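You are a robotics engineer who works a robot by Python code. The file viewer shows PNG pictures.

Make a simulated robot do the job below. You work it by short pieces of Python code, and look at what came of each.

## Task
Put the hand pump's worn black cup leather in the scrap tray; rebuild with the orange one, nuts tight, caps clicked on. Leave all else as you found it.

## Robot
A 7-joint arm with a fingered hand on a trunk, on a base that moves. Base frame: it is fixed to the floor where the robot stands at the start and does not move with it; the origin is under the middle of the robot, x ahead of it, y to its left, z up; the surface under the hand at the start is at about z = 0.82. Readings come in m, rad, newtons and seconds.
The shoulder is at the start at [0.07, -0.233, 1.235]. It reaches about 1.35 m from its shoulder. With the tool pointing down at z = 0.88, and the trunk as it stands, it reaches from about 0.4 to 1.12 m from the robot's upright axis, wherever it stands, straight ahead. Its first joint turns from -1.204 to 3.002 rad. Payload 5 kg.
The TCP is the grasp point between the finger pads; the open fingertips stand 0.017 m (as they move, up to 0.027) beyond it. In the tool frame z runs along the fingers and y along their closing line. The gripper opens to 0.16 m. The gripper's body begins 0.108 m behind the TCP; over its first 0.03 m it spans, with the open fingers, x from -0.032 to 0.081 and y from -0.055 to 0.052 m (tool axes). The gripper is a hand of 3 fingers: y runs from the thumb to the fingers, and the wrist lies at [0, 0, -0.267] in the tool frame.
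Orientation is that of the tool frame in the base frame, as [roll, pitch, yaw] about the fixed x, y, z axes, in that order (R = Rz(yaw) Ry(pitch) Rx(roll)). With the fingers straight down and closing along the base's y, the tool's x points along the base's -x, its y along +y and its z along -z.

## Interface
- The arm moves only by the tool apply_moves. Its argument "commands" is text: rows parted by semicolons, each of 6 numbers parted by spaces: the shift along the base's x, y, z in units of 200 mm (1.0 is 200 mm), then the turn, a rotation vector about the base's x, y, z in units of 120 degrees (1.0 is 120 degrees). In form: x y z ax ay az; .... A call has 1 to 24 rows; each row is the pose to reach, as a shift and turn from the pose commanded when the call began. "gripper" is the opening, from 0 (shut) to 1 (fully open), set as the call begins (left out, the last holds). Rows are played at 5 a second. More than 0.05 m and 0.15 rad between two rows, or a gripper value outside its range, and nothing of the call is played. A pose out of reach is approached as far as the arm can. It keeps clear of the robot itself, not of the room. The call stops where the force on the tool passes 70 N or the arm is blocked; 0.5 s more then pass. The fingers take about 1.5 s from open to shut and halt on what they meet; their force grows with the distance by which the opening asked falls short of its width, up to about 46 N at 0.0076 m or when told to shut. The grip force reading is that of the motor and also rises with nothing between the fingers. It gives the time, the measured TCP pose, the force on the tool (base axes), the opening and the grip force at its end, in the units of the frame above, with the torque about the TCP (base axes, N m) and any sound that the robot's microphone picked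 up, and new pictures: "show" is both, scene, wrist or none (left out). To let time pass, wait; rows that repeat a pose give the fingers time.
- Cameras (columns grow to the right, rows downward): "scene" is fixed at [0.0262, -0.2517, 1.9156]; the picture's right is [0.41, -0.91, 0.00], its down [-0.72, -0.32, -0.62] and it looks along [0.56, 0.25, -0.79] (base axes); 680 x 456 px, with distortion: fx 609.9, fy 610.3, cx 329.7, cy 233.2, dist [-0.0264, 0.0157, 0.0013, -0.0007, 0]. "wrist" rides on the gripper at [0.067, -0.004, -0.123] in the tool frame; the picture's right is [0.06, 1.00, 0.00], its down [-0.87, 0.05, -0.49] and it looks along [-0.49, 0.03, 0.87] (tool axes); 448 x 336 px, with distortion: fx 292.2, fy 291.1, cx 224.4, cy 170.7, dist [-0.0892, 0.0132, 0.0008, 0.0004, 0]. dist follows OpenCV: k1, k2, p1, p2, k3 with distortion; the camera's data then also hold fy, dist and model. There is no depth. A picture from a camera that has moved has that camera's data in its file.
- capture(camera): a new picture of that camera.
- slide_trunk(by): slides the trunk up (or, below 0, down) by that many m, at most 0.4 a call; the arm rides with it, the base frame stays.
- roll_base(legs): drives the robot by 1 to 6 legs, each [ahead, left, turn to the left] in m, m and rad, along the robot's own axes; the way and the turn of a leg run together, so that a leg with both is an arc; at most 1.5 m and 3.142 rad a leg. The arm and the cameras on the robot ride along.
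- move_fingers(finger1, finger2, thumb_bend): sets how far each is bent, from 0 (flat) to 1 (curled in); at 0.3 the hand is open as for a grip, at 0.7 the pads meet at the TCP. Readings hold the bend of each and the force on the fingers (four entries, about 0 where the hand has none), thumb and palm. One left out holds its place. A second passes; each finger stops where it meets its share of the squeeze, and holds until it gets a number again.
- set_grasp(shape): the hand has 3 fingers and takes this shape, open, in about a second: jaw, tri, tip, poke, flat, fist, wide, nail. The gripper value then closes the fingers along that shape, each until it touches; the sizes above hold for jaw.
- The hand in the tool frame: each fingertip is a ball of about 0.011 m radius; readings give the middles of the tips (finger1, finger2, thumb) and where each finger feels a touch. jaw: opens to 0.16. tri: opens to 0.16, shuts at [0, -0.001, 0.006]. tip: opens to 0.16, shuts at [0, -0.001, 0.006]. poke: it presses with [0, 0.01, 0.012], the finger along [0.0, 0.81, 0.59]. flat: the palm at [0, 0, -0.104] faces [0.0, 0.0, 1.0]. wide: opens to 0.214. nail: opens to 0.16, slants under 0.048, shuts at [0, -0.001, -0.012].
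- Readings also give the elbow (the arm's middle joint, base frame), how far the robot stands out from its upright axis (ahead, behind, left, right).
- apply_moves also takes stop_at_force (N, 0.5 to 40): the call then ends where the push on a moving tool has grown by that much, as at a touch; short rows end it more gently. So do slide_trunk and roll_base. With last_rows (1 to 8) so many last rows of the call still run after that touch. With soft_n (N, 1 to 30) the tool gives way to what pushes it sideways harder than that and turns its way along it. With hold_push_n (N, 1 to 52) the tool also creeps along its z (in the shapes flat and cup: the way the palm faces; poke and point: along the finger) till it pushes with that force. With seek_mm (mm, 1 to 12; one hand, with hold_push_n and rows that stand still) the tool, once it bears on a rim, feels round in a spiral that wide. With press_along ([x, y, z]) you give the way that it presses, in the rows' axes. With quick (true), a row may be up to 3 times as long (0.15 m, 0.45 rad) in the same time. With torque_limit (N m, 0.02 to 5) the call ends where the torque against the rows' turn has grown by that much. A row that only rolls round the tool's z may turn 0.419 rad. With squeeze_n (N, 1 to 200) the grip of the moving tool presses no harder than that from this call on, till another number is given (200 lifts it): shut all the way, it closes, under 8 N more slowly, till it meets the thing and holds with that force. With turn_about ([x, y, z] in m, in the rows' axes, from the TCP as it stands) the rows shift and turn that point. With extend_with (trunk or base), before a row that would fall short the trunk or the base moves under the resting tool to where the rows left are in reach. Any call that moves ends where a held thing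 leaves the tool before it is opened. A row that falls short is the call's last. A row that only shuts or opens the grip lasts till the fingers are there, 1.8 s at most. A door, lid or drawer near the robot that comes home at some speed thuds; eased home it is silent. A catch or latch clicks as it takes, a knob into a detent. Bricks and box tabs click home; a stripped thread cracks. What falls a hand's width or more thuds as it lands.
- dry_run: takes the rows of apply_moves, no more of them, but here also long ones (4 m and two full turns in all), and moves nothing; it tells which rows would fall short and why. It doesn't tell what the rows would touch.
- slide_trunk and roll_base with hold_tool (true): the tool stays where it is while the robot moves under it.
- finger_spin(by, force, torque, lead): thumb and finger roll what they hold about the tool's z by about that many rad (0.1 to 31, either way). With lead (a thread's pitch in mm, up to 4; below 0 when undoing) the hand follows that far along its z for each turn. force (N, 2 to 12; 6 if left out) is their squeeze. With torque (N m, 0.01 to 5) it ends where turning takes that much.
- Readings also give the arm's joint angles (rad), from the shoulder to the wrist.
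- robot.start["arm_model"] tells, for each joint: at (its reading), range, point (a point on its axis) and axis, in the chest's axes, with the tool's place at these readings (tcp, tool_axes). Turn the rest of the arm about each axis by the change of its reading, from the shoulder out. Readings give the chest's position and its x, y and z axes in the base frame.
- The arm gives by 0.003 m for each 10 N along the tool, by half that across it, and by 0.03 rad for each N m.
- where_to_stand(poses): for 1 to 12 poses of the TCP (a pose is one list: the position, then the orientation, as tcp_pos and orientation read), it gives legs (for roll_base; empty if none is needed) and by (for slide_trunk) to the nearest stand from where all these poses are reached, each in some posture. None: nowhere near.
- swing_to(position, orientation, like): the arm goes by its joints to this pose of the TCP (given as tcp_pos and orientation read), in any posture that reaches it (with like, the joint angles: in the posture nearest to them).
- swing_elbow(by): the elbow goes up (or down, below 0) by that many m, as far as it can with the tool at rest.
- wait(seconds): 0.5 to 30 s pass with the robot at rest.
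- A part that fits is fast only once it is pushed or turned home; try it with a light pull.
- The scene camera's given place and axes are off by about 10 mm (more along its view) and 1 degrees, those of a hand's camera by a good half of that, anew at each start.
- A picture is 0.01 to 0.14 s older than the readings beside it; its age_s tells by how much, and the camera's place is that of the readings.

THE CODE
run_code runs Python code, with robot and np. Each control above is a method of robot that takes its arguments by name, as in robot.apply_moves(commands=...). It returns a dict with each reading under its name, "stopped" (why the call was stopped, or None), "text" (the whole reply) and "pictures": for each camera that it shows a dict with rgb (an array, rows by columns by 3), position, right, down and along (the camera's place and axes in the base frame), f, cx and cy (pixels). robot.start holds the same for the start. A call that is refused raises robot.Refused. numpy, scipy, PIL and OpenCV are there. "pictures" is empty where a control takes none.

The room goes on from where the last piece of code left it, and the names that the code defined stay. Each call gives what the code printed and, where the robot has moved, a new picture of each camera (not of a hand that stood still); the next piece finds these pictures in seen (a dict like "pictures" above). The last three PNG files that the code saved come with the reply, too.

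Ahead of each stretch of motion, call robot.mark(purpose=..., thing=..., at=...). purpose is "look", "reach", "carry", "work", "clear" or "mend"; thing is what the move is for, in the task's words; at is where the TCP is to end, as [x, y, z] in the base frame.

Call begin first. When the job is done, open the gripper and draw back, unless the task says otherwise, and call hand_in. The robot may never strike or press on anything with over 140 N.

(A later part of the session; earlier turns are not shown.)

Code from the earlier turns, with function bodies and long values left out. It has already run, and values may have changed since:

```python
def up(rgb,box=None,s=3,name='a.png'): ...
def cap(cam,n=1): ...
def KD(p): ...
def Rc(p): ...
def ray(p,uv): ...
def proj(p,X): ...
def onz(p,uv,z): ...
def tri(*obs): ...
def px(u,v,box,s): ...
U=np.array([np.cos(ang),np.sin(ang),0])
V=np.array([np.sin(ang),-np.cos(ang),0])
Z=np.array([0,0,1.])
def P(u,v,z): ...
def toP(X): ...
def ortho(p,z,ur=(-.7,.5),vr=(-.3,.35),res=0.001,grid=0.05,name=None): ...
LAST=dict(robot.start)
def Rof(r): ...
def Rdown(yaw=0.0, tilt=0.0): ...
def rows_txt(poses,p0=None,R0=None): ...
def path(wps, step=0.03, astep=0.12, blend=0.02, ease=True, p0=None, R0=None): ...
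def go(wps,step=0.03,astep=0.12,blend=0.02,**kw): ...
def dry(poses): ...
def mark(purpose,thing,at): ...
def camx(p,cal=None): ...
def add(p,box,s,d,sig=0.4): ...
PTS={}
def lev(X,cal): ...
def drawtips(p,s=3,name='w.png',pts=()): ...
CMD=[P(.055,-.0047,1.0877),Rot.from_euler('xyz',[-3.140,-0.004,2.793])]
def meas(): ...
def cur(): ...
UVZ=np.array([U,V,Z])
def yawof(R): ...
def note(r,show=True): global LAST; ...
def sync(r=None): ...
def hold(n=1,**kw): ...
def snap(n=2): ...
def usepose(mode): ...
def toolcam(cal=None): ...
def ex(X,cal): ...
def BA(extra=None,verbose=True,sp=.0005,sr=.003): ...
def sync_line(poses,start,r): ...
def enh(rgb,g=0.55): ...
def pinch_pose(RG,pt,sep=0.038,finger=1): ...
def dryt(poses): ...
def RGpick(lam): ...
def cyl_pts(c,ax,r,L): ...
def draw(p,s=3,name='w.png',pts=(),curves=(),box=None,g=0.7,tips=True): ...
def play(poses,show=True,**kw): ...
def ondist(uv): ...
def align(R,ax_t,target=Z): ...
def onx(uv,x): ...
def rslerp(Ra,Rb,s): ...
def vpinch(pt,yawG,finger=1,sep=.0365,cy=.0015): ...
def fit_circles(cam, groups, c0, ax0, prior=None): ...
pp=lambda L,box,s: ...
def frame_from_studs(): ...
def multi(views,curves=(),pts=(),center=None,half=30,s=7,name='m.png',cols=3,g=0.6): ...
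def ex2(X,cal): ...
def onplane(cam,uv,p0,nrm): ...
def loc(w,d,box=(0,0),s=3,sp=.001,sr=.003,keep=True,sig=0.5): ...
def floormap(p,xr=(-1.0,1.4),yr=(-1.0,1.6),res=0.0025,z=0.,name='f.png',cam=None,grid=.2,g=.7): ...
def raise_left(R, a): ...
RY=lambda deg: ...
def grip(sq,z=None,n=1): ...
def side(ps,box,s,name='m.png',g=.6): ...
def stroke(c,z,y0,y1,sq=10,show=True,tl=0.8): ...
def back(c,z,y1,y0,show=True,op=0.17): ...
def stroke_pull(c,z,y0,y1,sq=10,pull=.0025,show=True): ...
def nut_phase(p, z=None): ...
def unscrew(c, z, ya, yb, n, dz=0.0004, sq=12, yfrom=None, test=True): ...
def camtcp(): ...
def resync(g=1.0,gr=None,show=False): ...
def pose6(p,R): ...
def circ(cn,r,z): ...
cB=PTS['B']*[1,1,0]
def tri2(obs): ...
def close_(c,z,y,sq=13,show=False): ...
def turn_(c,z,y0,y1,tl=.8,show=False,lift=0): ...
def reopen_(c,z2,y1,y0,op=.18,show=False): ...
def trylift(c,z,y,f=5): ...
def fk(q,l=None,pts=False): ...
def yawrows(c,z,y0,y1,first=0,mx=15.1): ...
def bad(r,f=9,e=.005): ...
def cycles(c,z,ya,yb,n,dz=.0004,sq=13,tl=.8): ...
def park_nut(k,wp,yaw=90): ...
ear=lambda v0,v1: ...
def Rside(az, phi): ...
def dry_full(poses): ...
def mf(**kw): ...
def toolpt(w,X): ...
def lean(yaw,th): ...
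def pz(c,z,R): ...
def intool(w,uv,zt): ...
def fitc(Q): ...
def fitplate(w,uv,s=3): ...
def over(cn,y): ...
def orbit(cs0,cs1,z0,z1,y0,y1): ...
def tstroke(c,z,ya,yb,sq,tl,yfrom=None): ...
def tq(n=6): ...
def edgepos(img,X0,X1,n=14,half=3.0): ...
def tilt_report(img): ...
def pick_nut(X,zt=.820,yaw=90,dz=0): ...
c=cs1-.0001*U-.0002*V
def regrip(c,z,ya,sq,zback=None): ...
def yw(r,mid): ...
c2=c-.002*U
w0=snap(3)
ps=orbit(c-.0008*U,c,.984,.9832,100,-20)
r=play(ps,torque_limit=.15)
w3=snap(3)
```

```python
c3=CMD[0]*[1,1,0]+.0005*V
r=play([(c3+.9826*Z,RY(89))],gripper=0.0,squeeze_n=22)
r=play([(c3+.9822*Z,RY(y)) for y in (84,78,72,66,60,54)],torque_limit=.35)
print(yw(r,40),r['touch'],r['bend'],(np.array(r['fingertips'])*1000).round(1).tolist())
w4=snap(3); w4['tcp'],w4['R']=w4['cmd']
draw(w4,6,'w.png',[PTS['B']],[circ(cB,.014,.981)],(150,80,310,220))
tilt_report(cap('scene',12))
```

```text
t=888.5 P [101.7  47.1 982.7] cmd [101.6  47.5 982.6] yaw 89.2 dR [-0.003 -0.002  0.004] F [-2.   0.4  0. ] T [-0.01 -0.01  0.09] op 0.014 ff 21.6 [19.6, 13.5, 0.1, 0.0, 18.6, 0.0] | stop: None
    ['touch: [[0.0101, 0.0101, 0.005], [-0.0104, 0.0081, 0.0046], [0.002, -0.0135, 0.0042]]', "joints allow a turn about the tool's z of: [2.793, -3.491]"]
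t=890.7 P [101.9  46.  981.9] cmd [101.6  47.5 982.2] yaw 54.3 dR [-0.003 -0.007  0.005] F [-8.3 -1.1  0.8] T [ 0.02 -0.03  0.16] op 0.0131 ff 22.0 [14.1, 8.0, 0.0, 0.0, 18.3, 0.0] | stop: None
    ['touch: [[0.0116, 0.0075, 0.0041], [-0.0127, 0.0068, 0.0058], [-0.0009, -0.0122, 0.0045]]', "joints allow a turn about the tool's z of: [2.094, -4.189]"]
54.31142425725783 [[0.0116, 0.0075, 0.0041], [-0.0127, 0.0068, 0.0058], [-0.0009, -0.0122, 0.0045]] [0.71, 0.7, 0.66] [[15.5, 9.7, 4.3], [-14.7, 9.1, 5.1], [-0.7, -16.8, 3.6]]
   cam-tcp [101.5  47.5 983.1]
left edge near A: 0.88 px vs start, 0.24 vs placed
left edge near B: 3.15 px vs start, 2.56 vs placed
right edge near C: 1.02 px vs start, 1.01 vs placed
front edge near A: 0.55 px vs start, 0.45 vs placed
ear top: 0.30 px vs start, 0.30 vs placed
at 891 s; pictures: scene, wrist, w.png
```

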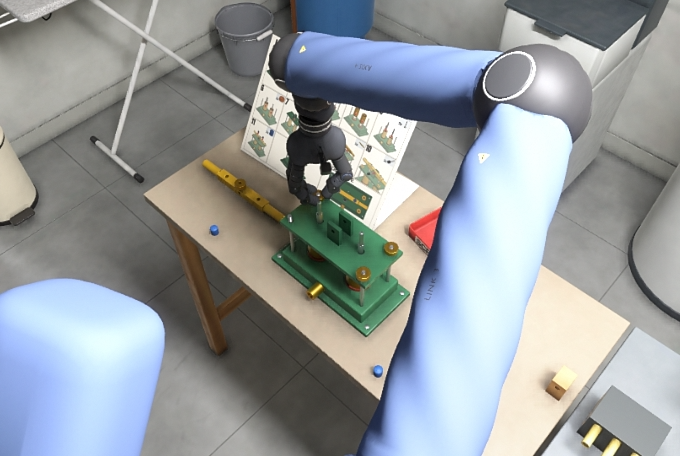

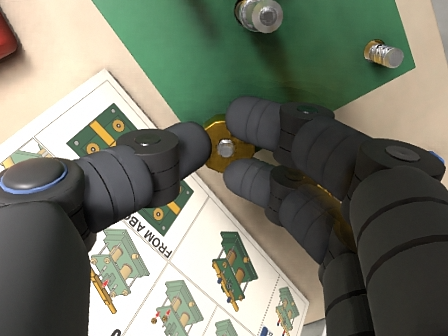

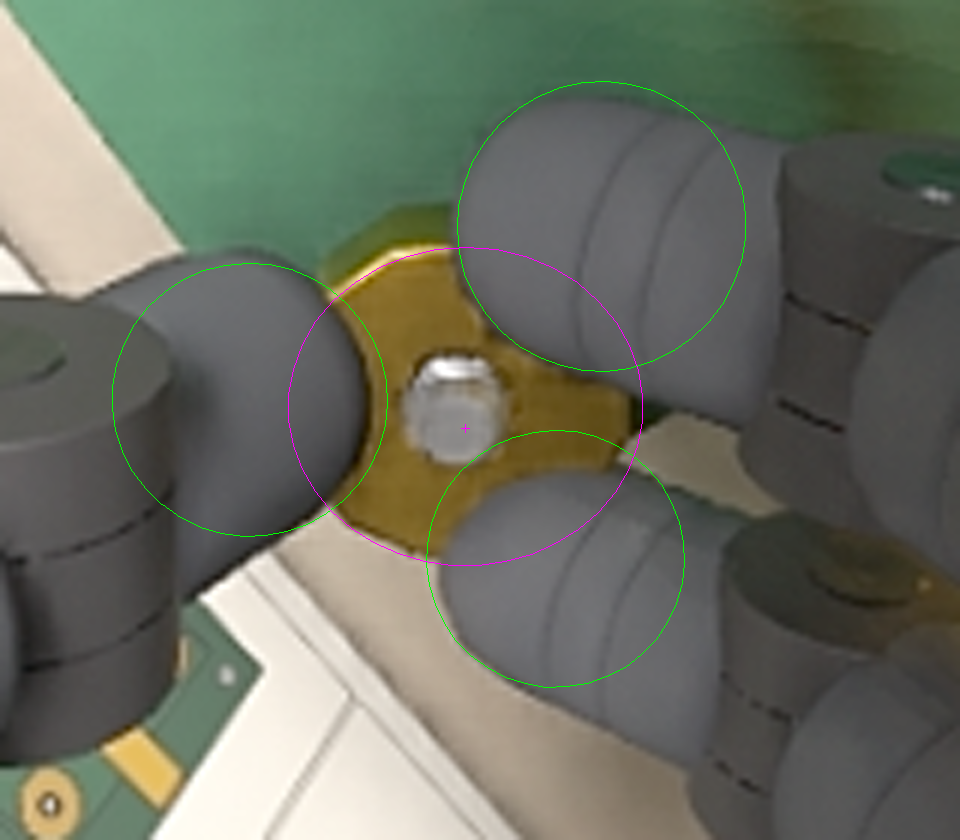

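```python
c3=c3-.0008*U-.0002*V
r=play([(c3+.9822*Z,RY(y)) for y in (49,44,40)],torque_limit=.3)
print(yw(r,40),r['touch'],r['bend'],(np.array(r['fingertips'])*1000).round(1).tolist())
w5=snap(3); w5['tcp'],w5['R']=w5['cmd']
multi([w3,w4,w5],center=cB+.98*Z,half=40,s=6,cols=3)
```

```text
t=891.6 P [100.5  46.9 982.5] cmd [100.8  47.3 982.2] yaw 40.3 dR [ 0.001 -0.01   0.005] F [-4.3  0.5  1.1] T [ 0.02 -0.09  0.25] op 0.0128 ff 21.6 [22.1, 11.7, 0.1, 0.1, 18.9, 0.1] | stop: None
    ['touch: [[0.0115, 0.0087, 0.006], [-0.0106, 0.0088, 0.0045], [0.0009, -0.0118, 0.0027]]', "joints allow a turn about the tool's z of: [1.92, -4.363]"]
40.27395827655267 [[0.0115, 0.0087, 0.006], [-0.0106, 0.0088, 0.0045], [0.0009, -0.0118, 0.0027]] [0.71, 0.7, 0.66] [[15.0, 9.2, 3.8], [-14.7, 9.1, 5.1], [-0.7, -16.8, 3.6]]
   cam-tcp [100.6  49.9 984.1]
(186, 107) (187, 107) (187, 108)
at 892 s; pictures: scene, wrist, m.png
```

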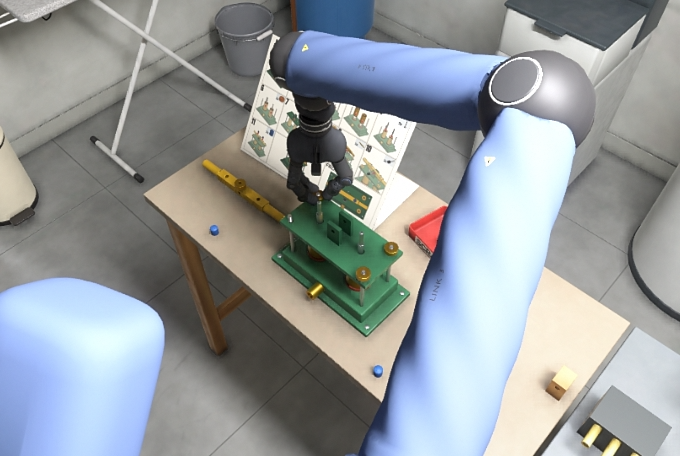

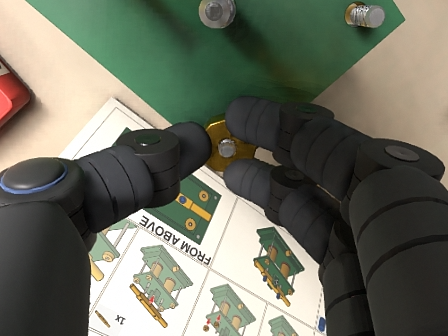

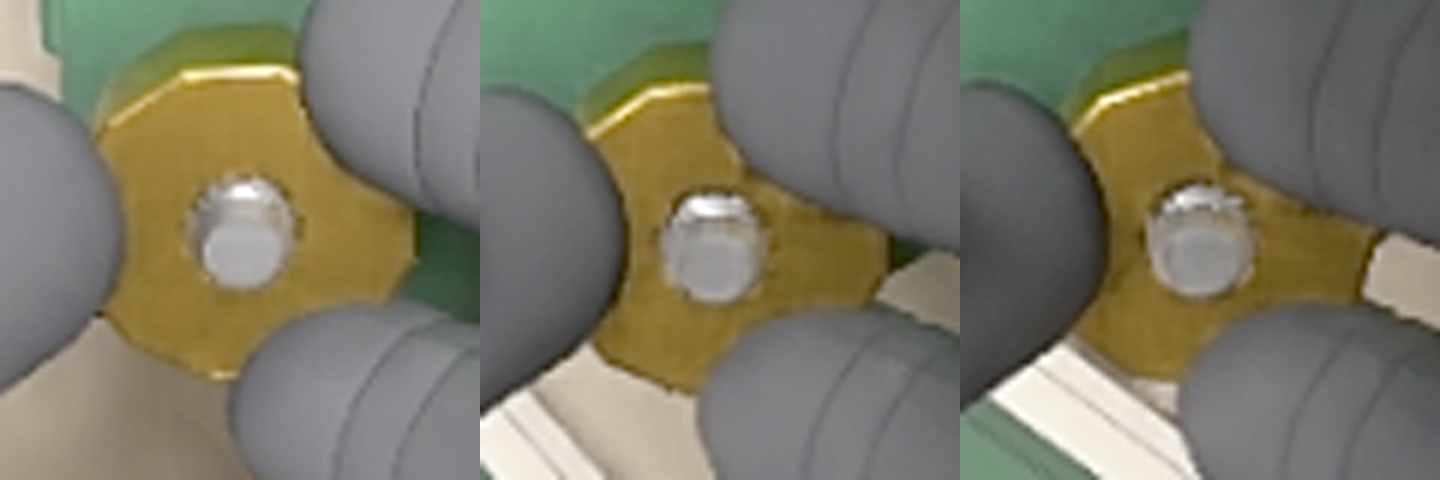

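```python
X=P(.343,.0257,0)
ps=path([(c3+1.006*Z,RY(44)),(P(.15,.035,1.015),RY(65)),(P(.30,.026,.96),RY(90)),(X+.885*Z,RY(90))],step=.03,astep=.13,blend=.018)
print(len(ps),dry_full(ps))
mark('clear','nut',c3+1.006*Z)
r=play([cur()],gripper=.2)
mark('reach','nut',X+.885*Z)
r=play(ps)
w=snap(4); w['tcp'],w['R']=w['cmd']
draw(w,4,'w.png',[X+.8545*Z],[circ(X,.014,.8545)],(100,40,350,240))
tilt_report(cap('scene',12))
```

```text
14 every row is in reach
t=893.4 P [100.5  47.5 984. ] cmd [100.8  47.3 982.2] yaw 40.4 dR [ 0.004 -0.006  0.007] F [0.2 0.6 5.4] T [0.09 0.03 0.  ] op 0.0323 ff 0.0 [0.1, 0.0, 0.0, 0.0, 0.0, 0.0] | stop: None
    ['mean force: [0.89, -0.17, 1.79]', "joints allow a turn about the tool's z of: [1.92, -4.363]"]
t=897.4 P [343.7  26.5 883.9] cmd [343.   25.7 885. ] yaw 89.9 dR [-0.007 -0.001 -0.001] F [ 0.3 -0.4 -0.1] T [0.02 0.06 0.01] op 0.0324 ff 0.2 [0.0, 0.1, 0.0, 0.0, 0.1, 0.0] | stop: None
    ["joints allow a turn about the tool's z of: [3.142, -2.967]"]
   cam-tcp [344.2  28.3 886.7]
left edge near A: 0.65 px vs start, 0.02 vs placed
left edge near B: 1.13 px vs start, 0.54 vs placed
right edge near C: 1.94 px vs start, 1.93 vs placed
front edge near A: 1.51 px vs start, 1.41 vs placed
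ear top: -1.04 px vs start, -1.04 vs placed
at 897 s; pictures: scene, wrist, w.png
```

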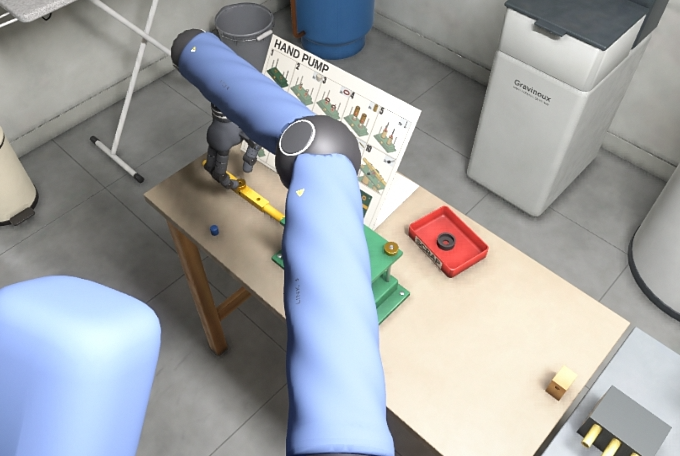

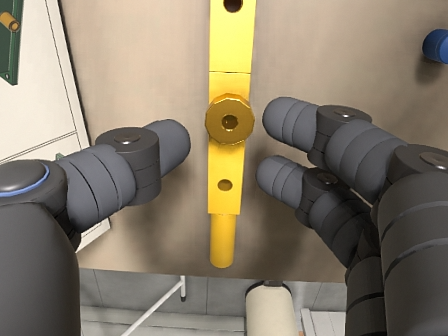

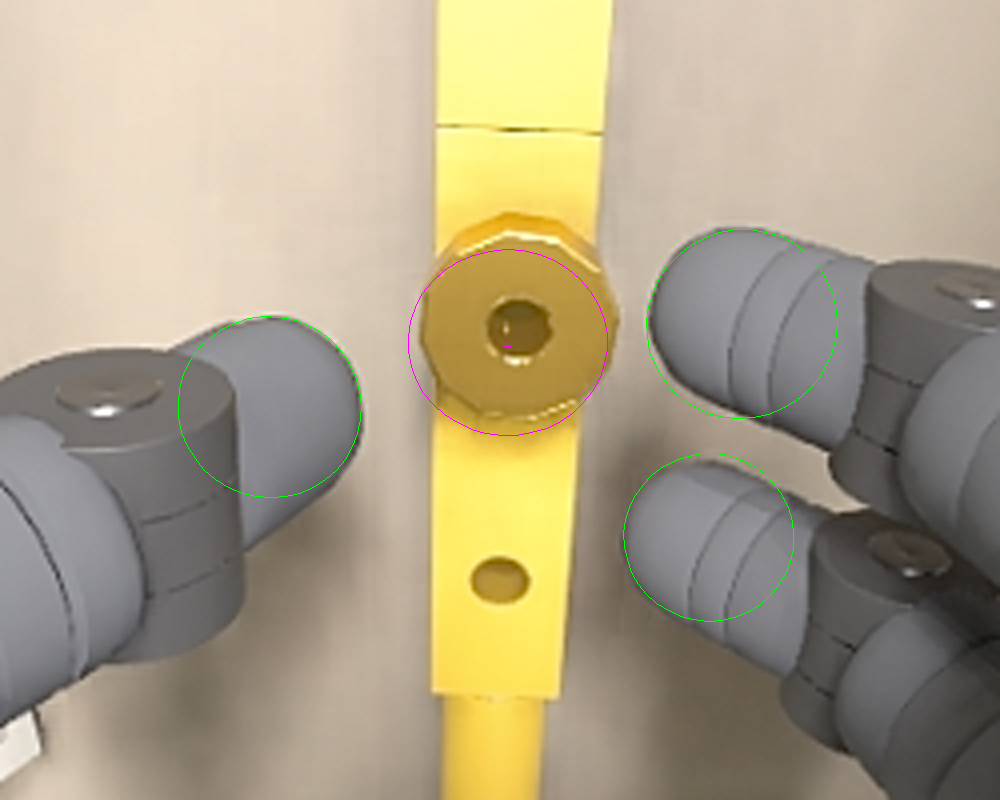

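```python
X=P(.3412,.0246,0)
mark('reach','nut',X+.858*Z)
wN=pick_nut(X,zt=.8393)
```

```text
t=898.5 P [341.   26.4 858.7] cmd [341.2  24.6 858.5] yaw 90.1 dR [-0.003 -0.001  0.001] F [ 0.2 -0.1 -0.4] T [0.02 0.02 0.03] op 0.0324 ff 0.0 [0.1, 0.0, 0.1, 0.1, 0.0, 0.1] | stop: None
    ["joints allow a turn about the tool's z of: [3.142, -3.142]"]
t=900.1 P [341.1  26.3 858.6] cmd [341.2  24.6 858.5] yaw 90.1 dR [-0.003 -0.001  0.001] F [ 1.2 -0.3  0.8] T [ 0.    0.01 -0.01] op 0.0158 ff 10.2 [4.5, 4.9, 0.1, 0.0, 9.5, 0.0] | stop: None
    ['mean force: [-0.03, 0.1, 0.07]', 'touch: [[0.009, 0.0118, 0.0069], [-0.0094, 0.0121, 0.0062], [0.0, -0.0104, 0.0051]]', "joints allow a turn about the tool's z of: [3.142, -3.142]"]
t=901.2 P [341.4  25.7 877.6] cmd [341.2  24.6 876.5] yaw 90.1 dR [-0.003  0.001  0.001] F [ 0.4  0.1 -0.6] T [0.04 0.02 0.04] op 0.0158 ff 10.4 [4.6, 5.0, 0.0, 0.0, 9.5, 0.0] | stop: None
    ['touch: [[0.0092, 0.0121, 0.0061], [-0.0088, 0.0116, 0.0063], [-0.0002, -0.0098, 0.0053]]', "joints allow a turn about the tool's z of: [3.142, -3.142]"]
   cam-tcp [341.7  26.4 877.9]
at 901 s; pictures: scene, wrist, w.png
```

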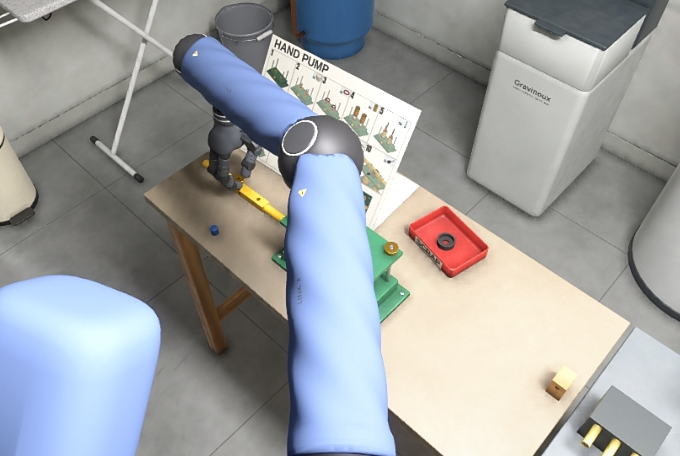

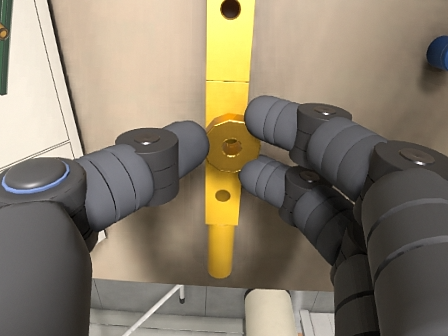

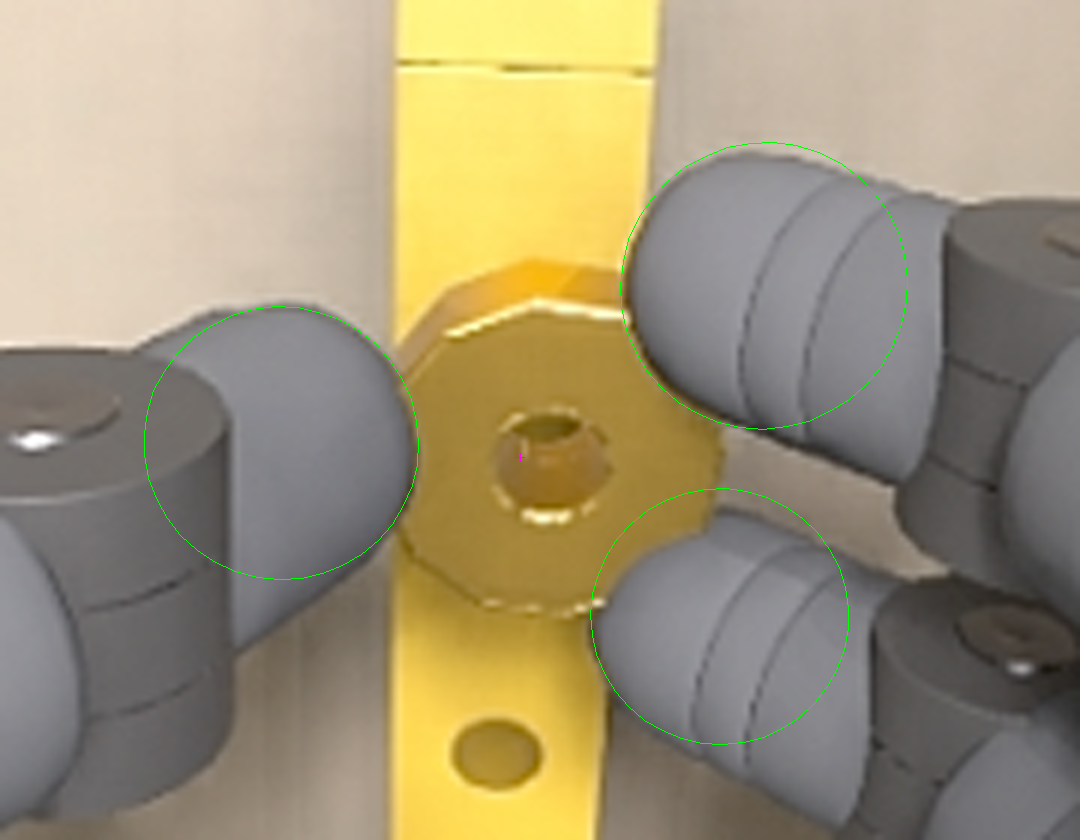

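```python
NT=intool(wN,px(552,463,(140,70),6),.0046)*[1,1,0]; print(NT)
cA=PTS['A']*[1,1,0]
c0=over(cA,186)
ps=path([(P(.31,.01,.93),RY(100)),(P(.20,-.035,1.012),RY(155)),(c0+.02*U+1.019*Z,RY(183)),(c0+1.008*Z,RY(186))],step=.028,astep=.14,blend=.02)
print(len(ps),dry_full(ps))
mark('carry','nut',c0+.987*Z)
r=play(ps)
w=snap(4); w['tcp'],w['R']=w['cmd']
ks=['A','B','C','D','sNL','sNR','sFL','pNL','hL']
draw(w,3,'w.png',[PTS[k] for k in ks],[])
print({k:((proj(camx(w),PTS[k])+.5)*3-.5).round() for k in ks})
tilt_report(cap('scene',12))
```

```text
[-0.0001  0.0026  0.    ]
15 every row is in reach
t=905.4 P [ 104.3  -33.7 1008.6] cmd [ 104.   -33.8 1008. ] yaw -174.2 dR [ 0.003  0.003 -0.003] F [ 1.5 -0.3  0.6] T [-0.   -0.01  0.02] op 0.0158 ff 9.7 [4.8, 5.1, 0.1, 0.0, 9.3, 0.0] | stop: None
    ['touch: [[0.009, 0.0119, 0.0063], [-0.0088, 0.0118, 0.0057], [0.0001, -0.0104, 0.0046]]', "joints allow a turn about the tool's z of: [4.363, -2.094]"]
   cam-tcp [ 104.4  -31.9 1009.7]
{'A': array([694., 393.]), 'B': array([ 795., -120.]), 'C': array([1579.,  549.]), 'D': array([1864.,  177.]), 'sNL': array([592., 250.]), 'sNR': array([1282.,  379.]), 'sFL': array([ 642., -129.]), 'pNL': array([598., 416.]), 'hL': array([969., 197.])}
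left edge near A: 0.71 px vs start, 0.07 vs placed
left edge near B: 1.74 px vs start, 1.15 vs placed
right edge near C: 0.99 px vs start, 0.98 vs placed
front edge near A: 1.17 px vs start, 1.07 vs placed
ear top: 0.65 px vs start, 0.65 vs placed
at 905 s; pictures: scene, wrist, w.png
```

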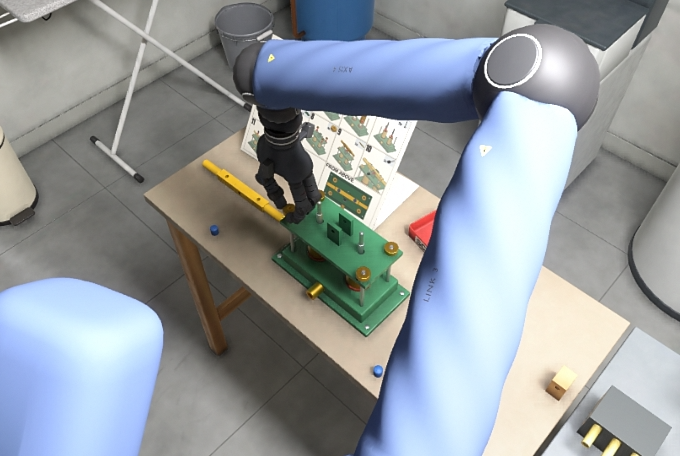

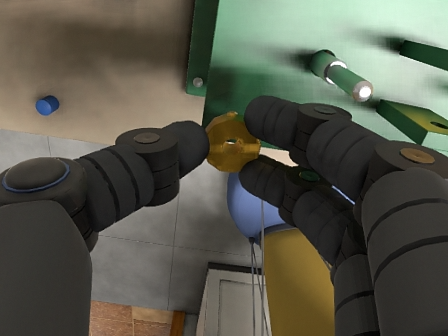

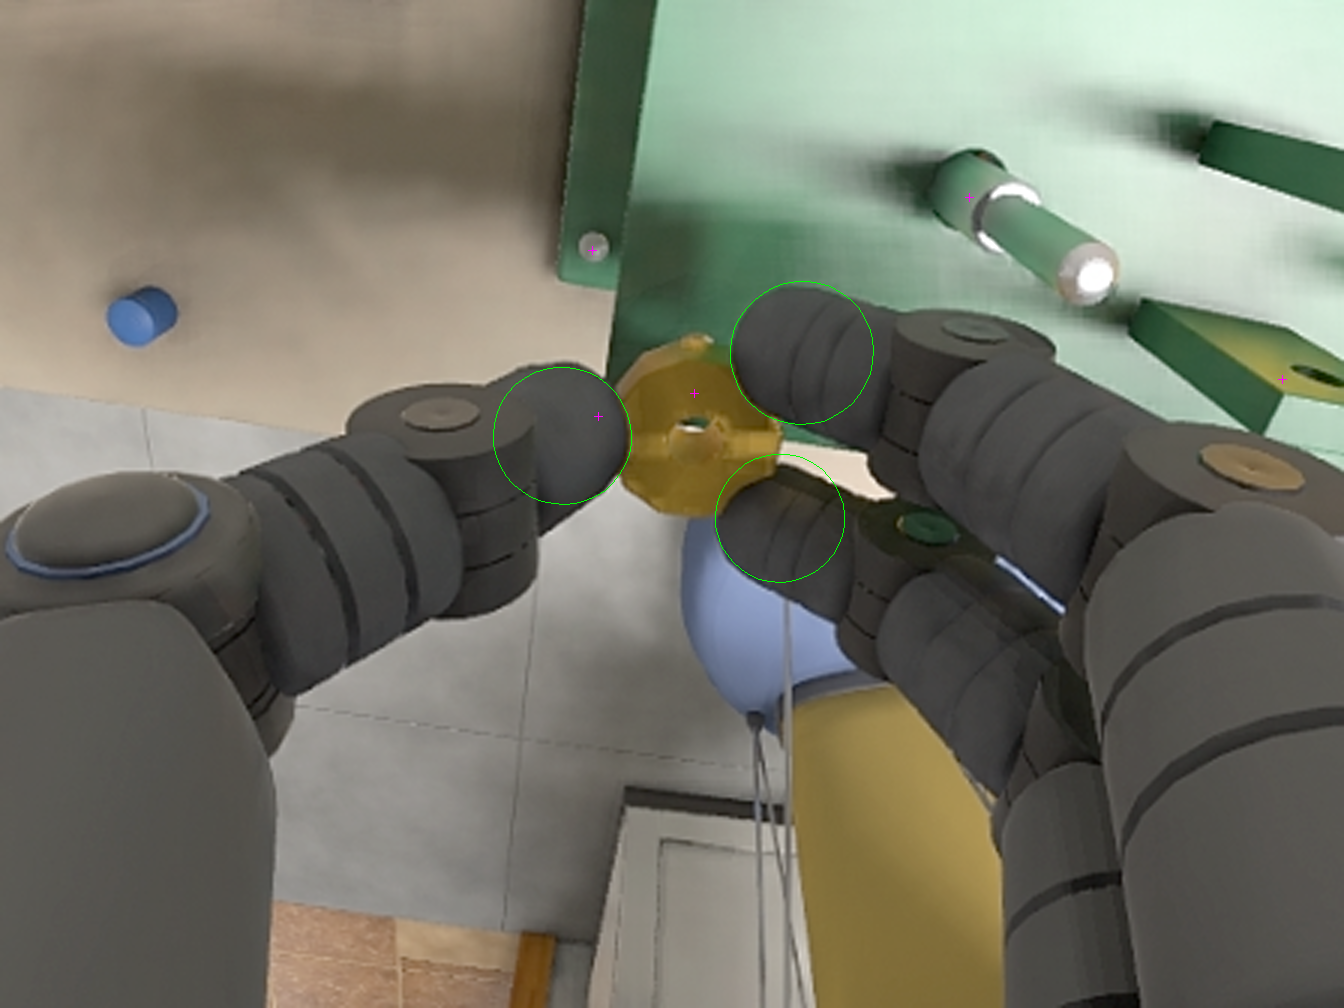

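```python
d=loc(w,{'sNL':(594,247),'hL':(970,190)},keep=False,sp=.0015,sr=.003,sig=.6)
nb=w['tcp']+w['R'].apply(NT+[0,0,.0186]); print(toP(nb)*1000, toP(cA)*1000)
dd=(nb-cA)*[1,1,0]*.7; c0=CMD[0]*[1,1,0]-dd; print(toP(c0)*1000)
assert np.linalg.norm(dd)<.003
mark('carry','nut',c0+.987*Z)
r=play([(c0+z*Z,RY(186)) for z in (1.006,1.001,.997,.994,.991,.989,.987,.985)],stop_at_force=2.8)
w=snap(4); w['tcp'],w['R']=w['cmd']
draw(w,6,'w.png',[PTS['A']],[],(160,80,320,210))
```

```text
loc d [ 0.2 -1.   0.8] [ 0.0001  0.0009 -0.0006] res px [-0.3 -0.   0.1  0.1]
[101.6024 -34.6566 990.206 ] [101.4206 -33.6197   0.    ]
[103.8994 -33.0333   0.    ]
t=906.8 P [ 103.5  -32.6 1000.9] cmd [ 103.9  -33.  1000.9] yaw -174.2 dR [ 0.003  0.008 -0.003] F [ 1.9 -1.  -0.5] T [ 0.02  0.02 -0.01] op 0.0158 ff 10.0 [4.1, 5.7, 0.0, 0.0, 10.5, 0.1] | stop: stopped in row 4: the force on the tool changed by as much as was asked; the commanded pose now lies on the row's line, as far along as the tool got
    ['touch: [[0.0085, 0.0117, 0.0064], [-0.0081, 0.0117, 0.0068], [-0.0002, -0.0096, 0.0053]]', "joints allow a turn about the tool's z of: [4.363, -2.094]", "stopped in row 4: the force on the tool changed by as much as was asked; the commanded pose now lies on the row's line, as far along as the tool got"]
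   cam-tcp [ 104.6  -32.9 1000.5]
at 907 s; pictures: scene, wrist, w.png
```

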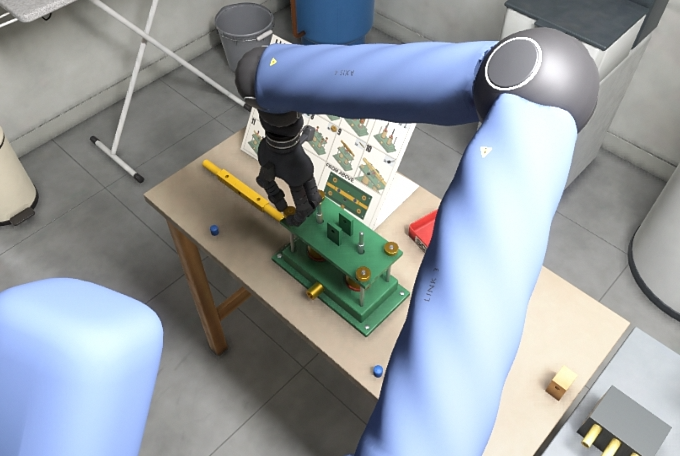

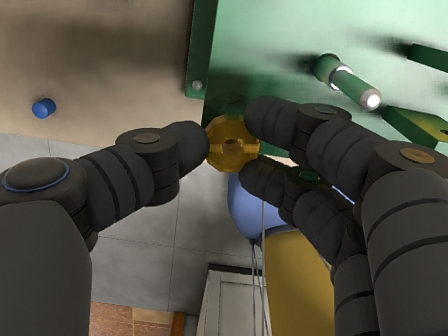

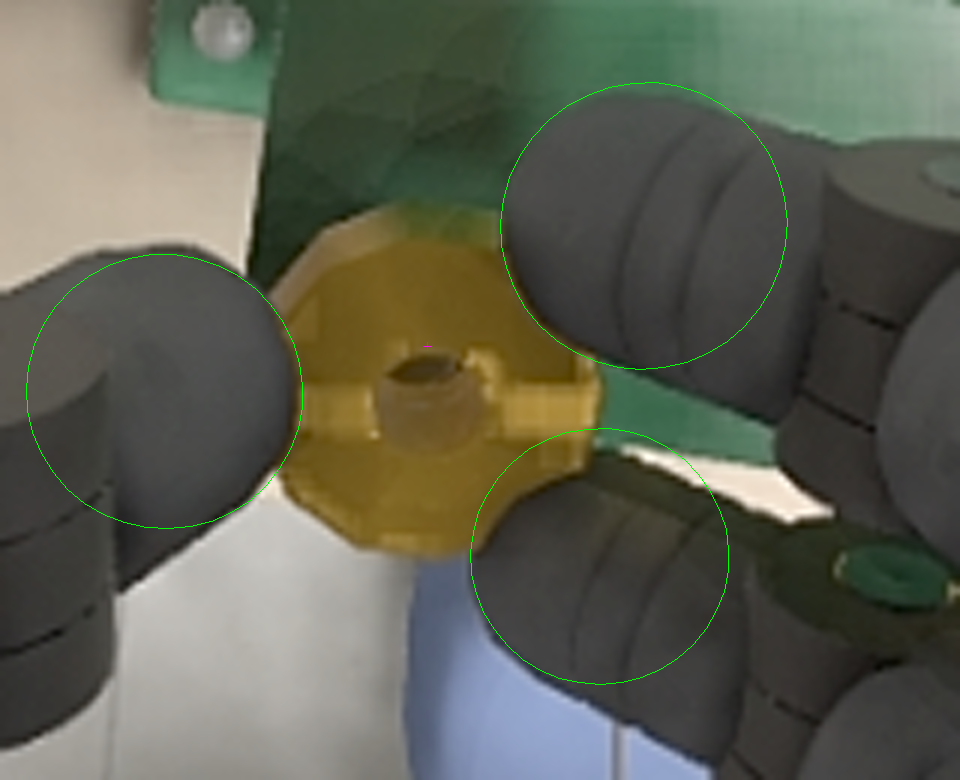

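```python
c0=c0+.0006*U-.0004*V
r=play([(c0+z*Z,RY(186)) for z in (1.000,.997,.994,.991,.989,.987,.985)],stop_at_force=3.2)
w=snap(4); w['tcp'],w['R']=w['cmd']
draw(w,6,'w.png',[PTS['A']],[],(160,80,320,210))
```

```text
t=908.7 P [105.3 -32.7 988.1] cmd [104.5 -33.4 988.1] yaw -174.2 dR [ 0.003  0.005 -0.003] F [ 0.6 -2.9 -0.8] T [-0.   -0.06 -0.02] op 0.0159 ff 9.9 [5.4, 6.9, 0.0, 0.1, 9.9, 0.0] | stop: stopped in row 7: the force on the tool changed by as much as was asked; the commanded pose now lies on the row's line, as far along as the tool got
    ['touch: [[0.0088, 0.0115, 0.0056], [-0.0097, 0.0112, 0.0061], [0.0001, -0.0099, 0.0031]]', "joints allow a turn about the tool's z of: [4.363, -2.094]", "stopped in row 7: the force on the tool changed by as much as was asked; the commanded pose now lies on the row's line, as far along as the tool got"]
   cam-tcp [104.3 -33.8 988. ]
at 909 s; pictures: scene, wrist, w.png
```

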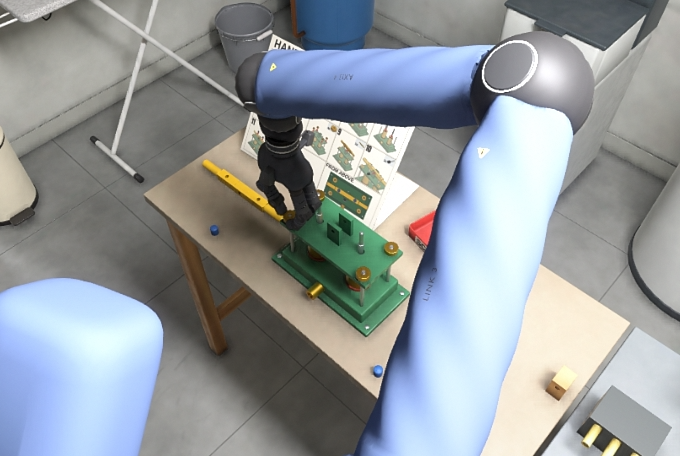

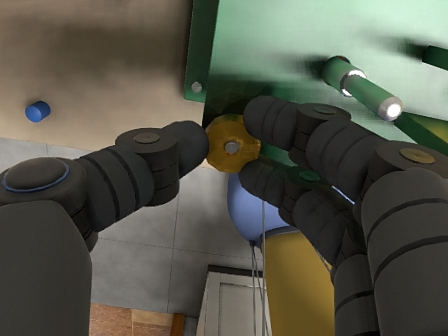

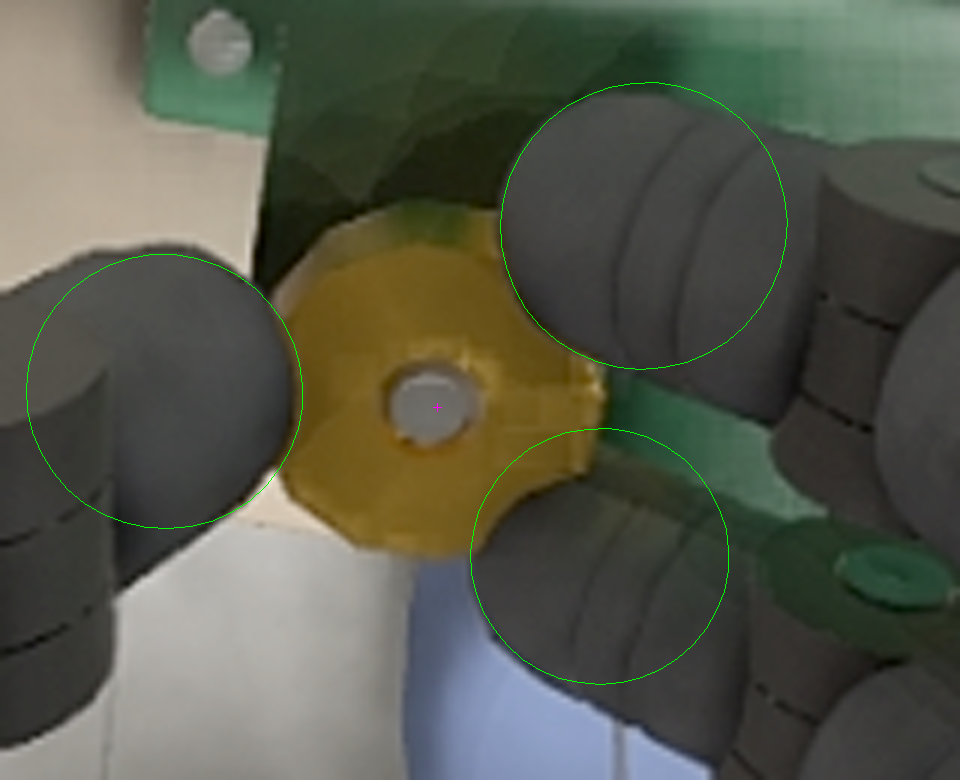

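```python
cs=c0+RY(186).apply(NT)-.0005*V; cs1=cA+.0003*U-.0003*V
print(toP(cs)*1000,toP(cs1)*1000)
ps=orbit(cs,cs1,.9870,.9865,186,66)
print(dryt(ps))
mark('work','nut',cA+.9855*Z)
r=play(ps,torque_limit=.5)
w0=snap(2)
if not bad(r):
    c=cs1
    z,ok=cycles(c,.9871,186,66,6,dz=-.0003,sq=13,tl=.2)
w=snap(4); w['tcp'],w['R']=w['cmd']
multi([w0,w],center=cA+.98*Z,half=50,s=6,cols=2)
```

```text
[101.8934 -33.7939   0.    ] [101.7206 -33.9197   0.    ]
every row is in reach
t=912.1 P [ 99.9 -31.5 986.4] cmd [100.5 -31.6 986.5] yaw 65.9 dR [ 0.002 -0.002 -0.001] F [-1.8  3.1  1.7] T [-0.01 -0.01  0.01] op 0.0161 ff 9.7 [6.2, 5.5, 0.1, 0.0, 11.1, 0.0] | stop: None
    ['touch: [[0.0085, 0.0118, 0.0068], [-0.0103, 0.0117, 0.006], [-0.0002, -0.0098, 0.0051]]', "joints allow a turn about the tool's z of: [2.269, -4.014]"]
   cam-tcp [102.1 -29.9 987.5]
0 z 986.8 986.2 F [-2.5 -0.5 -0.1] Tz 0.0 op 0.0185 [6.5, 6.0, 0.0, 0.1, 9.8, 0.0] t 919.1
1 z 986.5 986.1 F [-3.  -1.7  0. ] Tz 0.03 op 0.0181 [8.1, 5.2, 0.0, 0.0, 9.3, 0.0] t 926.3
2 z 986.2 985.4 F [-3.3  1.1  0.4] Tz 0.06 op 0.0159 [6.1, 5.6, 0.1, 0.0, 11.8, 0.1] t 933.5
3 z 985.9 985.3 F [-1.9 -2.   0.2] Tz 0.02 op 0.0193 [6.9, 6.0, 0.1, 0.0, 10.7, 0.1] t 940.6
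4 z 985.6 985.1 F [-2.3 -0.3 -0.4] Tz 0.02 op 0.0163 [7.7, 4.4, 0.0, 0.0, 10.7, 0.0] t 947.7
5 z 985.3 983.4 F [-2.7 -0.8  0.5] Tz 0.02 op 0.0163 [7.6, 6.4, 0.0, 0.0, 10.8, 0.1] t 954.7
   cam-tcp [102.2 -32.7 986.8]
(181, 95) (175, 95)
at 955 s; pictures: scene, wrist, m.png
```

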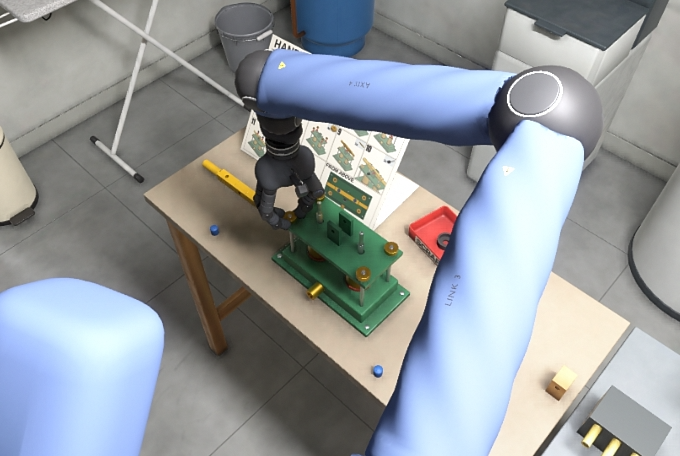

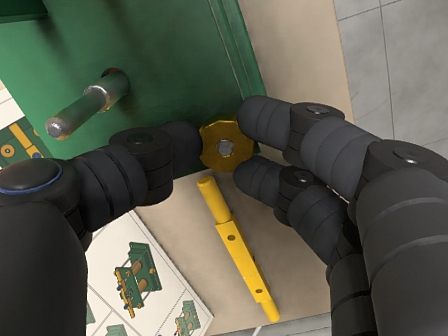

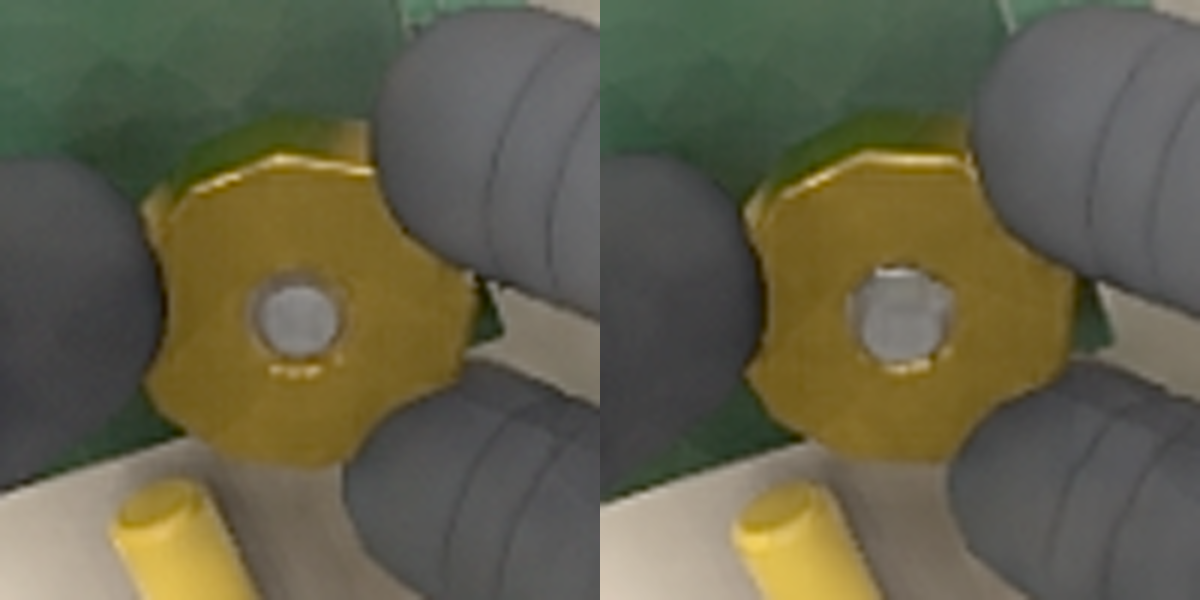

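```python
def seat(c,z,ya,yb,sq=14,tl=.15,press=.0012):
    y=yawof(CMD[1]); y=y+360*round(((ya+yb)/2-y)/360)
    r=reopen_(c,z,y,ya)
    if bad(r): print('back',r['stopped']); note(r); return r
    r=close_(c,z,ya,sq)
    ys=yawrows(c,z,ya,yb,mx=12.1)
    ps=[(p-press*min(1,(i+1)/3)*Z,R) for i,(p,R) in enumerate(ys)]
    r=play(ps,torque_limit=tl,show=False)
    print('z %.1f'%(r['tcp_pos'][2]*1000),'yaw %.1f'%yw(r,(ya+yb)/2),'F',np.round(UVZ@np.array(r['force']),1),'Tz',r['ft_torque'][2],'op',r['opening'],r['finger forces'],(np.array(r['fingertips'])*1000).round(0).tolist(),'t',r['t'],r['stopped'])
    return r
c=cs1-.0003*U-.0001*V
for i,(zz,pr) in enumerate([(.9851,.0004),(.9850,.0008),(.9849,.0012),(.9848,.0014)]):
    r=seat(c,zz,186,66,press=pr)
    if bad(r): break
w=snap(4); w['tcp'],w['R']=w['cmd']
draw(w,6,'w.png',[PTS['A']],[],(160,80,320,210))
tilt_report(cap('scene',12))
```

```text
z 985.3 yaw 66.2 F [ 0.1 -1.6  0.4] Tz 0.04 op 0.0172 [6.8, 7.2, 0.1, 0.0, 8.7, 0.0] [[16.0, 15.0, 6.0], [-15.0, 15.0, 6.0], [0.0, -22.0, 5.0]] t 962.3 None
z 982.8 yaw 66.0 F [-1.  -2.6  0.6] Tz 0.04 op 0.0108 [8.5, 8.1, 0.1, 0.0, 8.9, 0.1] [[15.0, 8.0, 4.0], [-15.0, 10.0, 6.0], [-0.0, -20.0, 3.0]] t 970.3 None
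z 983.7 yaw 66.9 F [-2.2 -2.1  0.4] Tz 0.14 op 0.0127 [13.0, 6.7, 0.0, 0.1, 10.4, 0.1] [[15.0, 8.0, 6.0], [-14.0, 12.0, 5.0], [-0.0, -20.0, 3.0]] t 978.3 stopped in row 11: the torque grew by the amount asked; the commanded pose is now the measured one
   cam-tcp [101.5 -32.7 984.8]
left edge near A: 1.96 px vs start, 1.33 vs placed
left edge near B: 0.74 px vs start, 0.15 vs placed
right edge near C: 0.89 px vs start, 0.87 vs placed
front edge near A: 1.43 px vs start, 1.33 vs placed
ear top: -0.37 px vs start, -0.37 vs placed
at 978 s; pictures: scene, wrist, w.png
```

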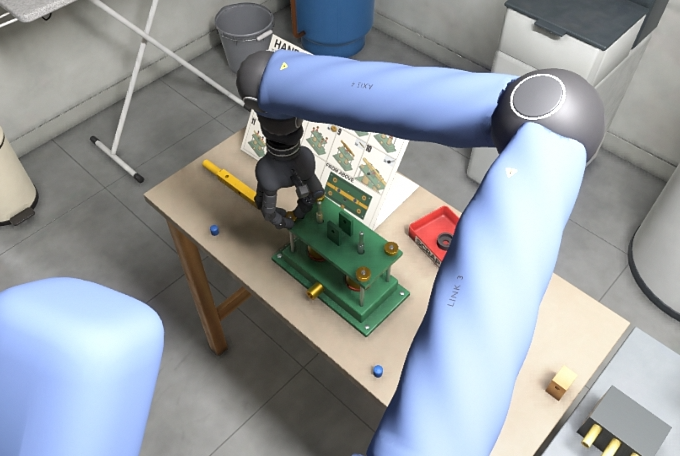

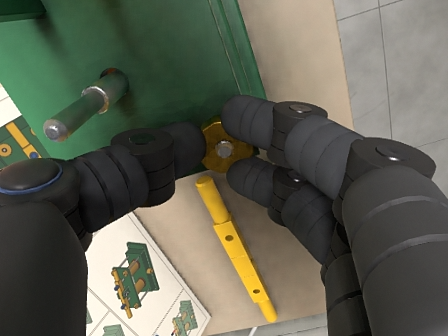

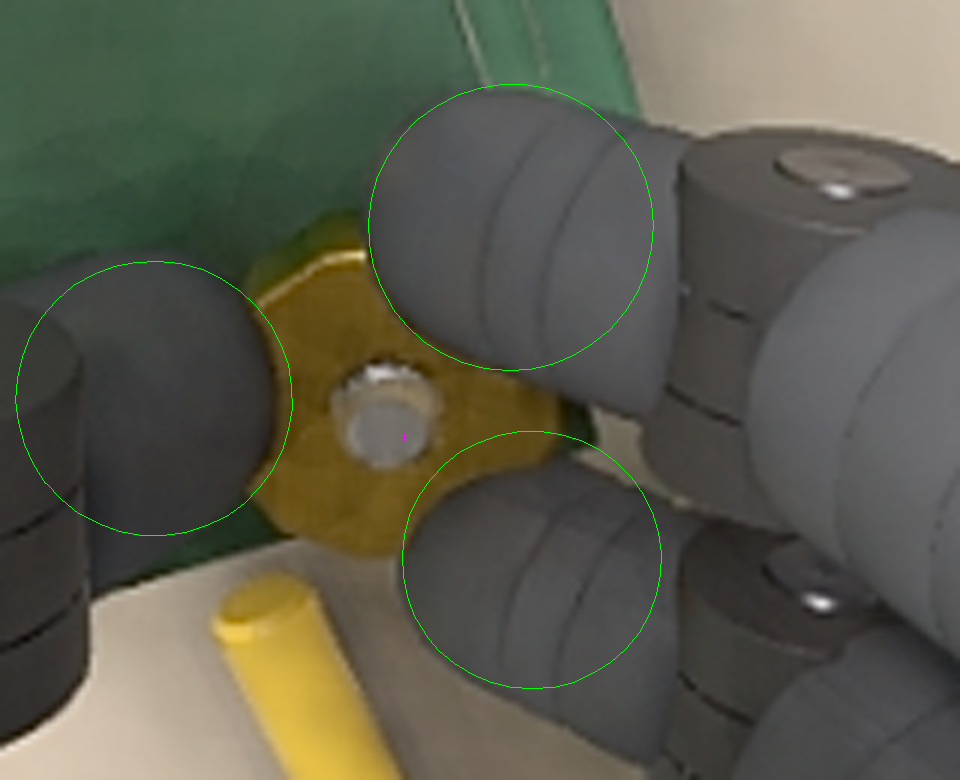

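```python
def firm(c,z,ya,turn=44,sq=22,tl=.35,press=.002):
    y=yawof(CMD[1]); y=y+360*round((ya-40-y)/360)
    if LAST['finger_force']>2:
        r=reopen_(c,z,y,ya)
        if bad(r): print('back',r['stopped']); note(r); return r,[]
    r=close_(c,z,ya,15)
    r=play([(c+(z-press)*Z,RY(ya))],gripper=0.0,squeeze_n=sq,show=True)
    ws=[snap(2)]
    n=int(np.ceil(turn/6.)); 
    r=play([(c+(z-press)*Z,RY(ya-turn*(i+1)/n)) for i in range(n)],torque_limit=tl)
    print('yaw %.1f'%yw(r,ya),(np.array(r['fingertips'])*1000).round(0).tolist())
    ws.append(snap(2))
    return r,ws
c=cs1-.0004*U-.0003*V
r,ws=firm(c,.9849,135,turn=45)
multi(ws,center=cA+.98*Z,half=40,s=7,cols=2)
```

```text
t=983.7 P [101.7 -33.7 984. ] cmd [101.3 -34.2 982.9] yaw 134.8 dR [-0.001 -0.002 -0.003] F [ 1.3  0.2 -0.9] T [ 0.    0.04 -0.06] op 0.0132 ff 15.7 [6.8, 7.1, 0.0, 0.1, 11.6, 0.0] | stop: None
    ['touch: [[0.0114, 0.0069, 0.0056], [-0.0115, 0.0061, 0.0045], [-0.0016, -0.0128, 0.0037]]', "joints allow a turn about the tool's z of: [3.491, -2.967]"]
   cam-tcp [102.8 -32.9 983.9]
t=986.0 P [103.8 -32.4 983.9] cmd [101.3 -34.2 982.9] yaw 90.6 dR [-0.006 -0.001  0.01 ] F [1.3 5.7 1.1] T [-0.07  0.09  0.38] op 0.0093 ff 22.5 [34.1, 35.4, 0.0, 0.1, 22.0, 0.1] | stop: None
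    ['touch: [[0.0115, 0.0096, 0.0069], [-0.011, 0.0039, 0.0085], [0.0028, -0.0121, 0.0052]]', "joints allow a turn about the tool's z of: [2.618, -3.665]"]
yaw 90.6 [[15.0, 11.0, 6.0], [-15.0, 3.0, 3.0], [-0.0, -17.0, 2.0]]
   cam-tcp [104.1 -32.4 985.8]
(186, 106) (189, 102)
at 986 s; pictures: scene, wrist, m.png
```

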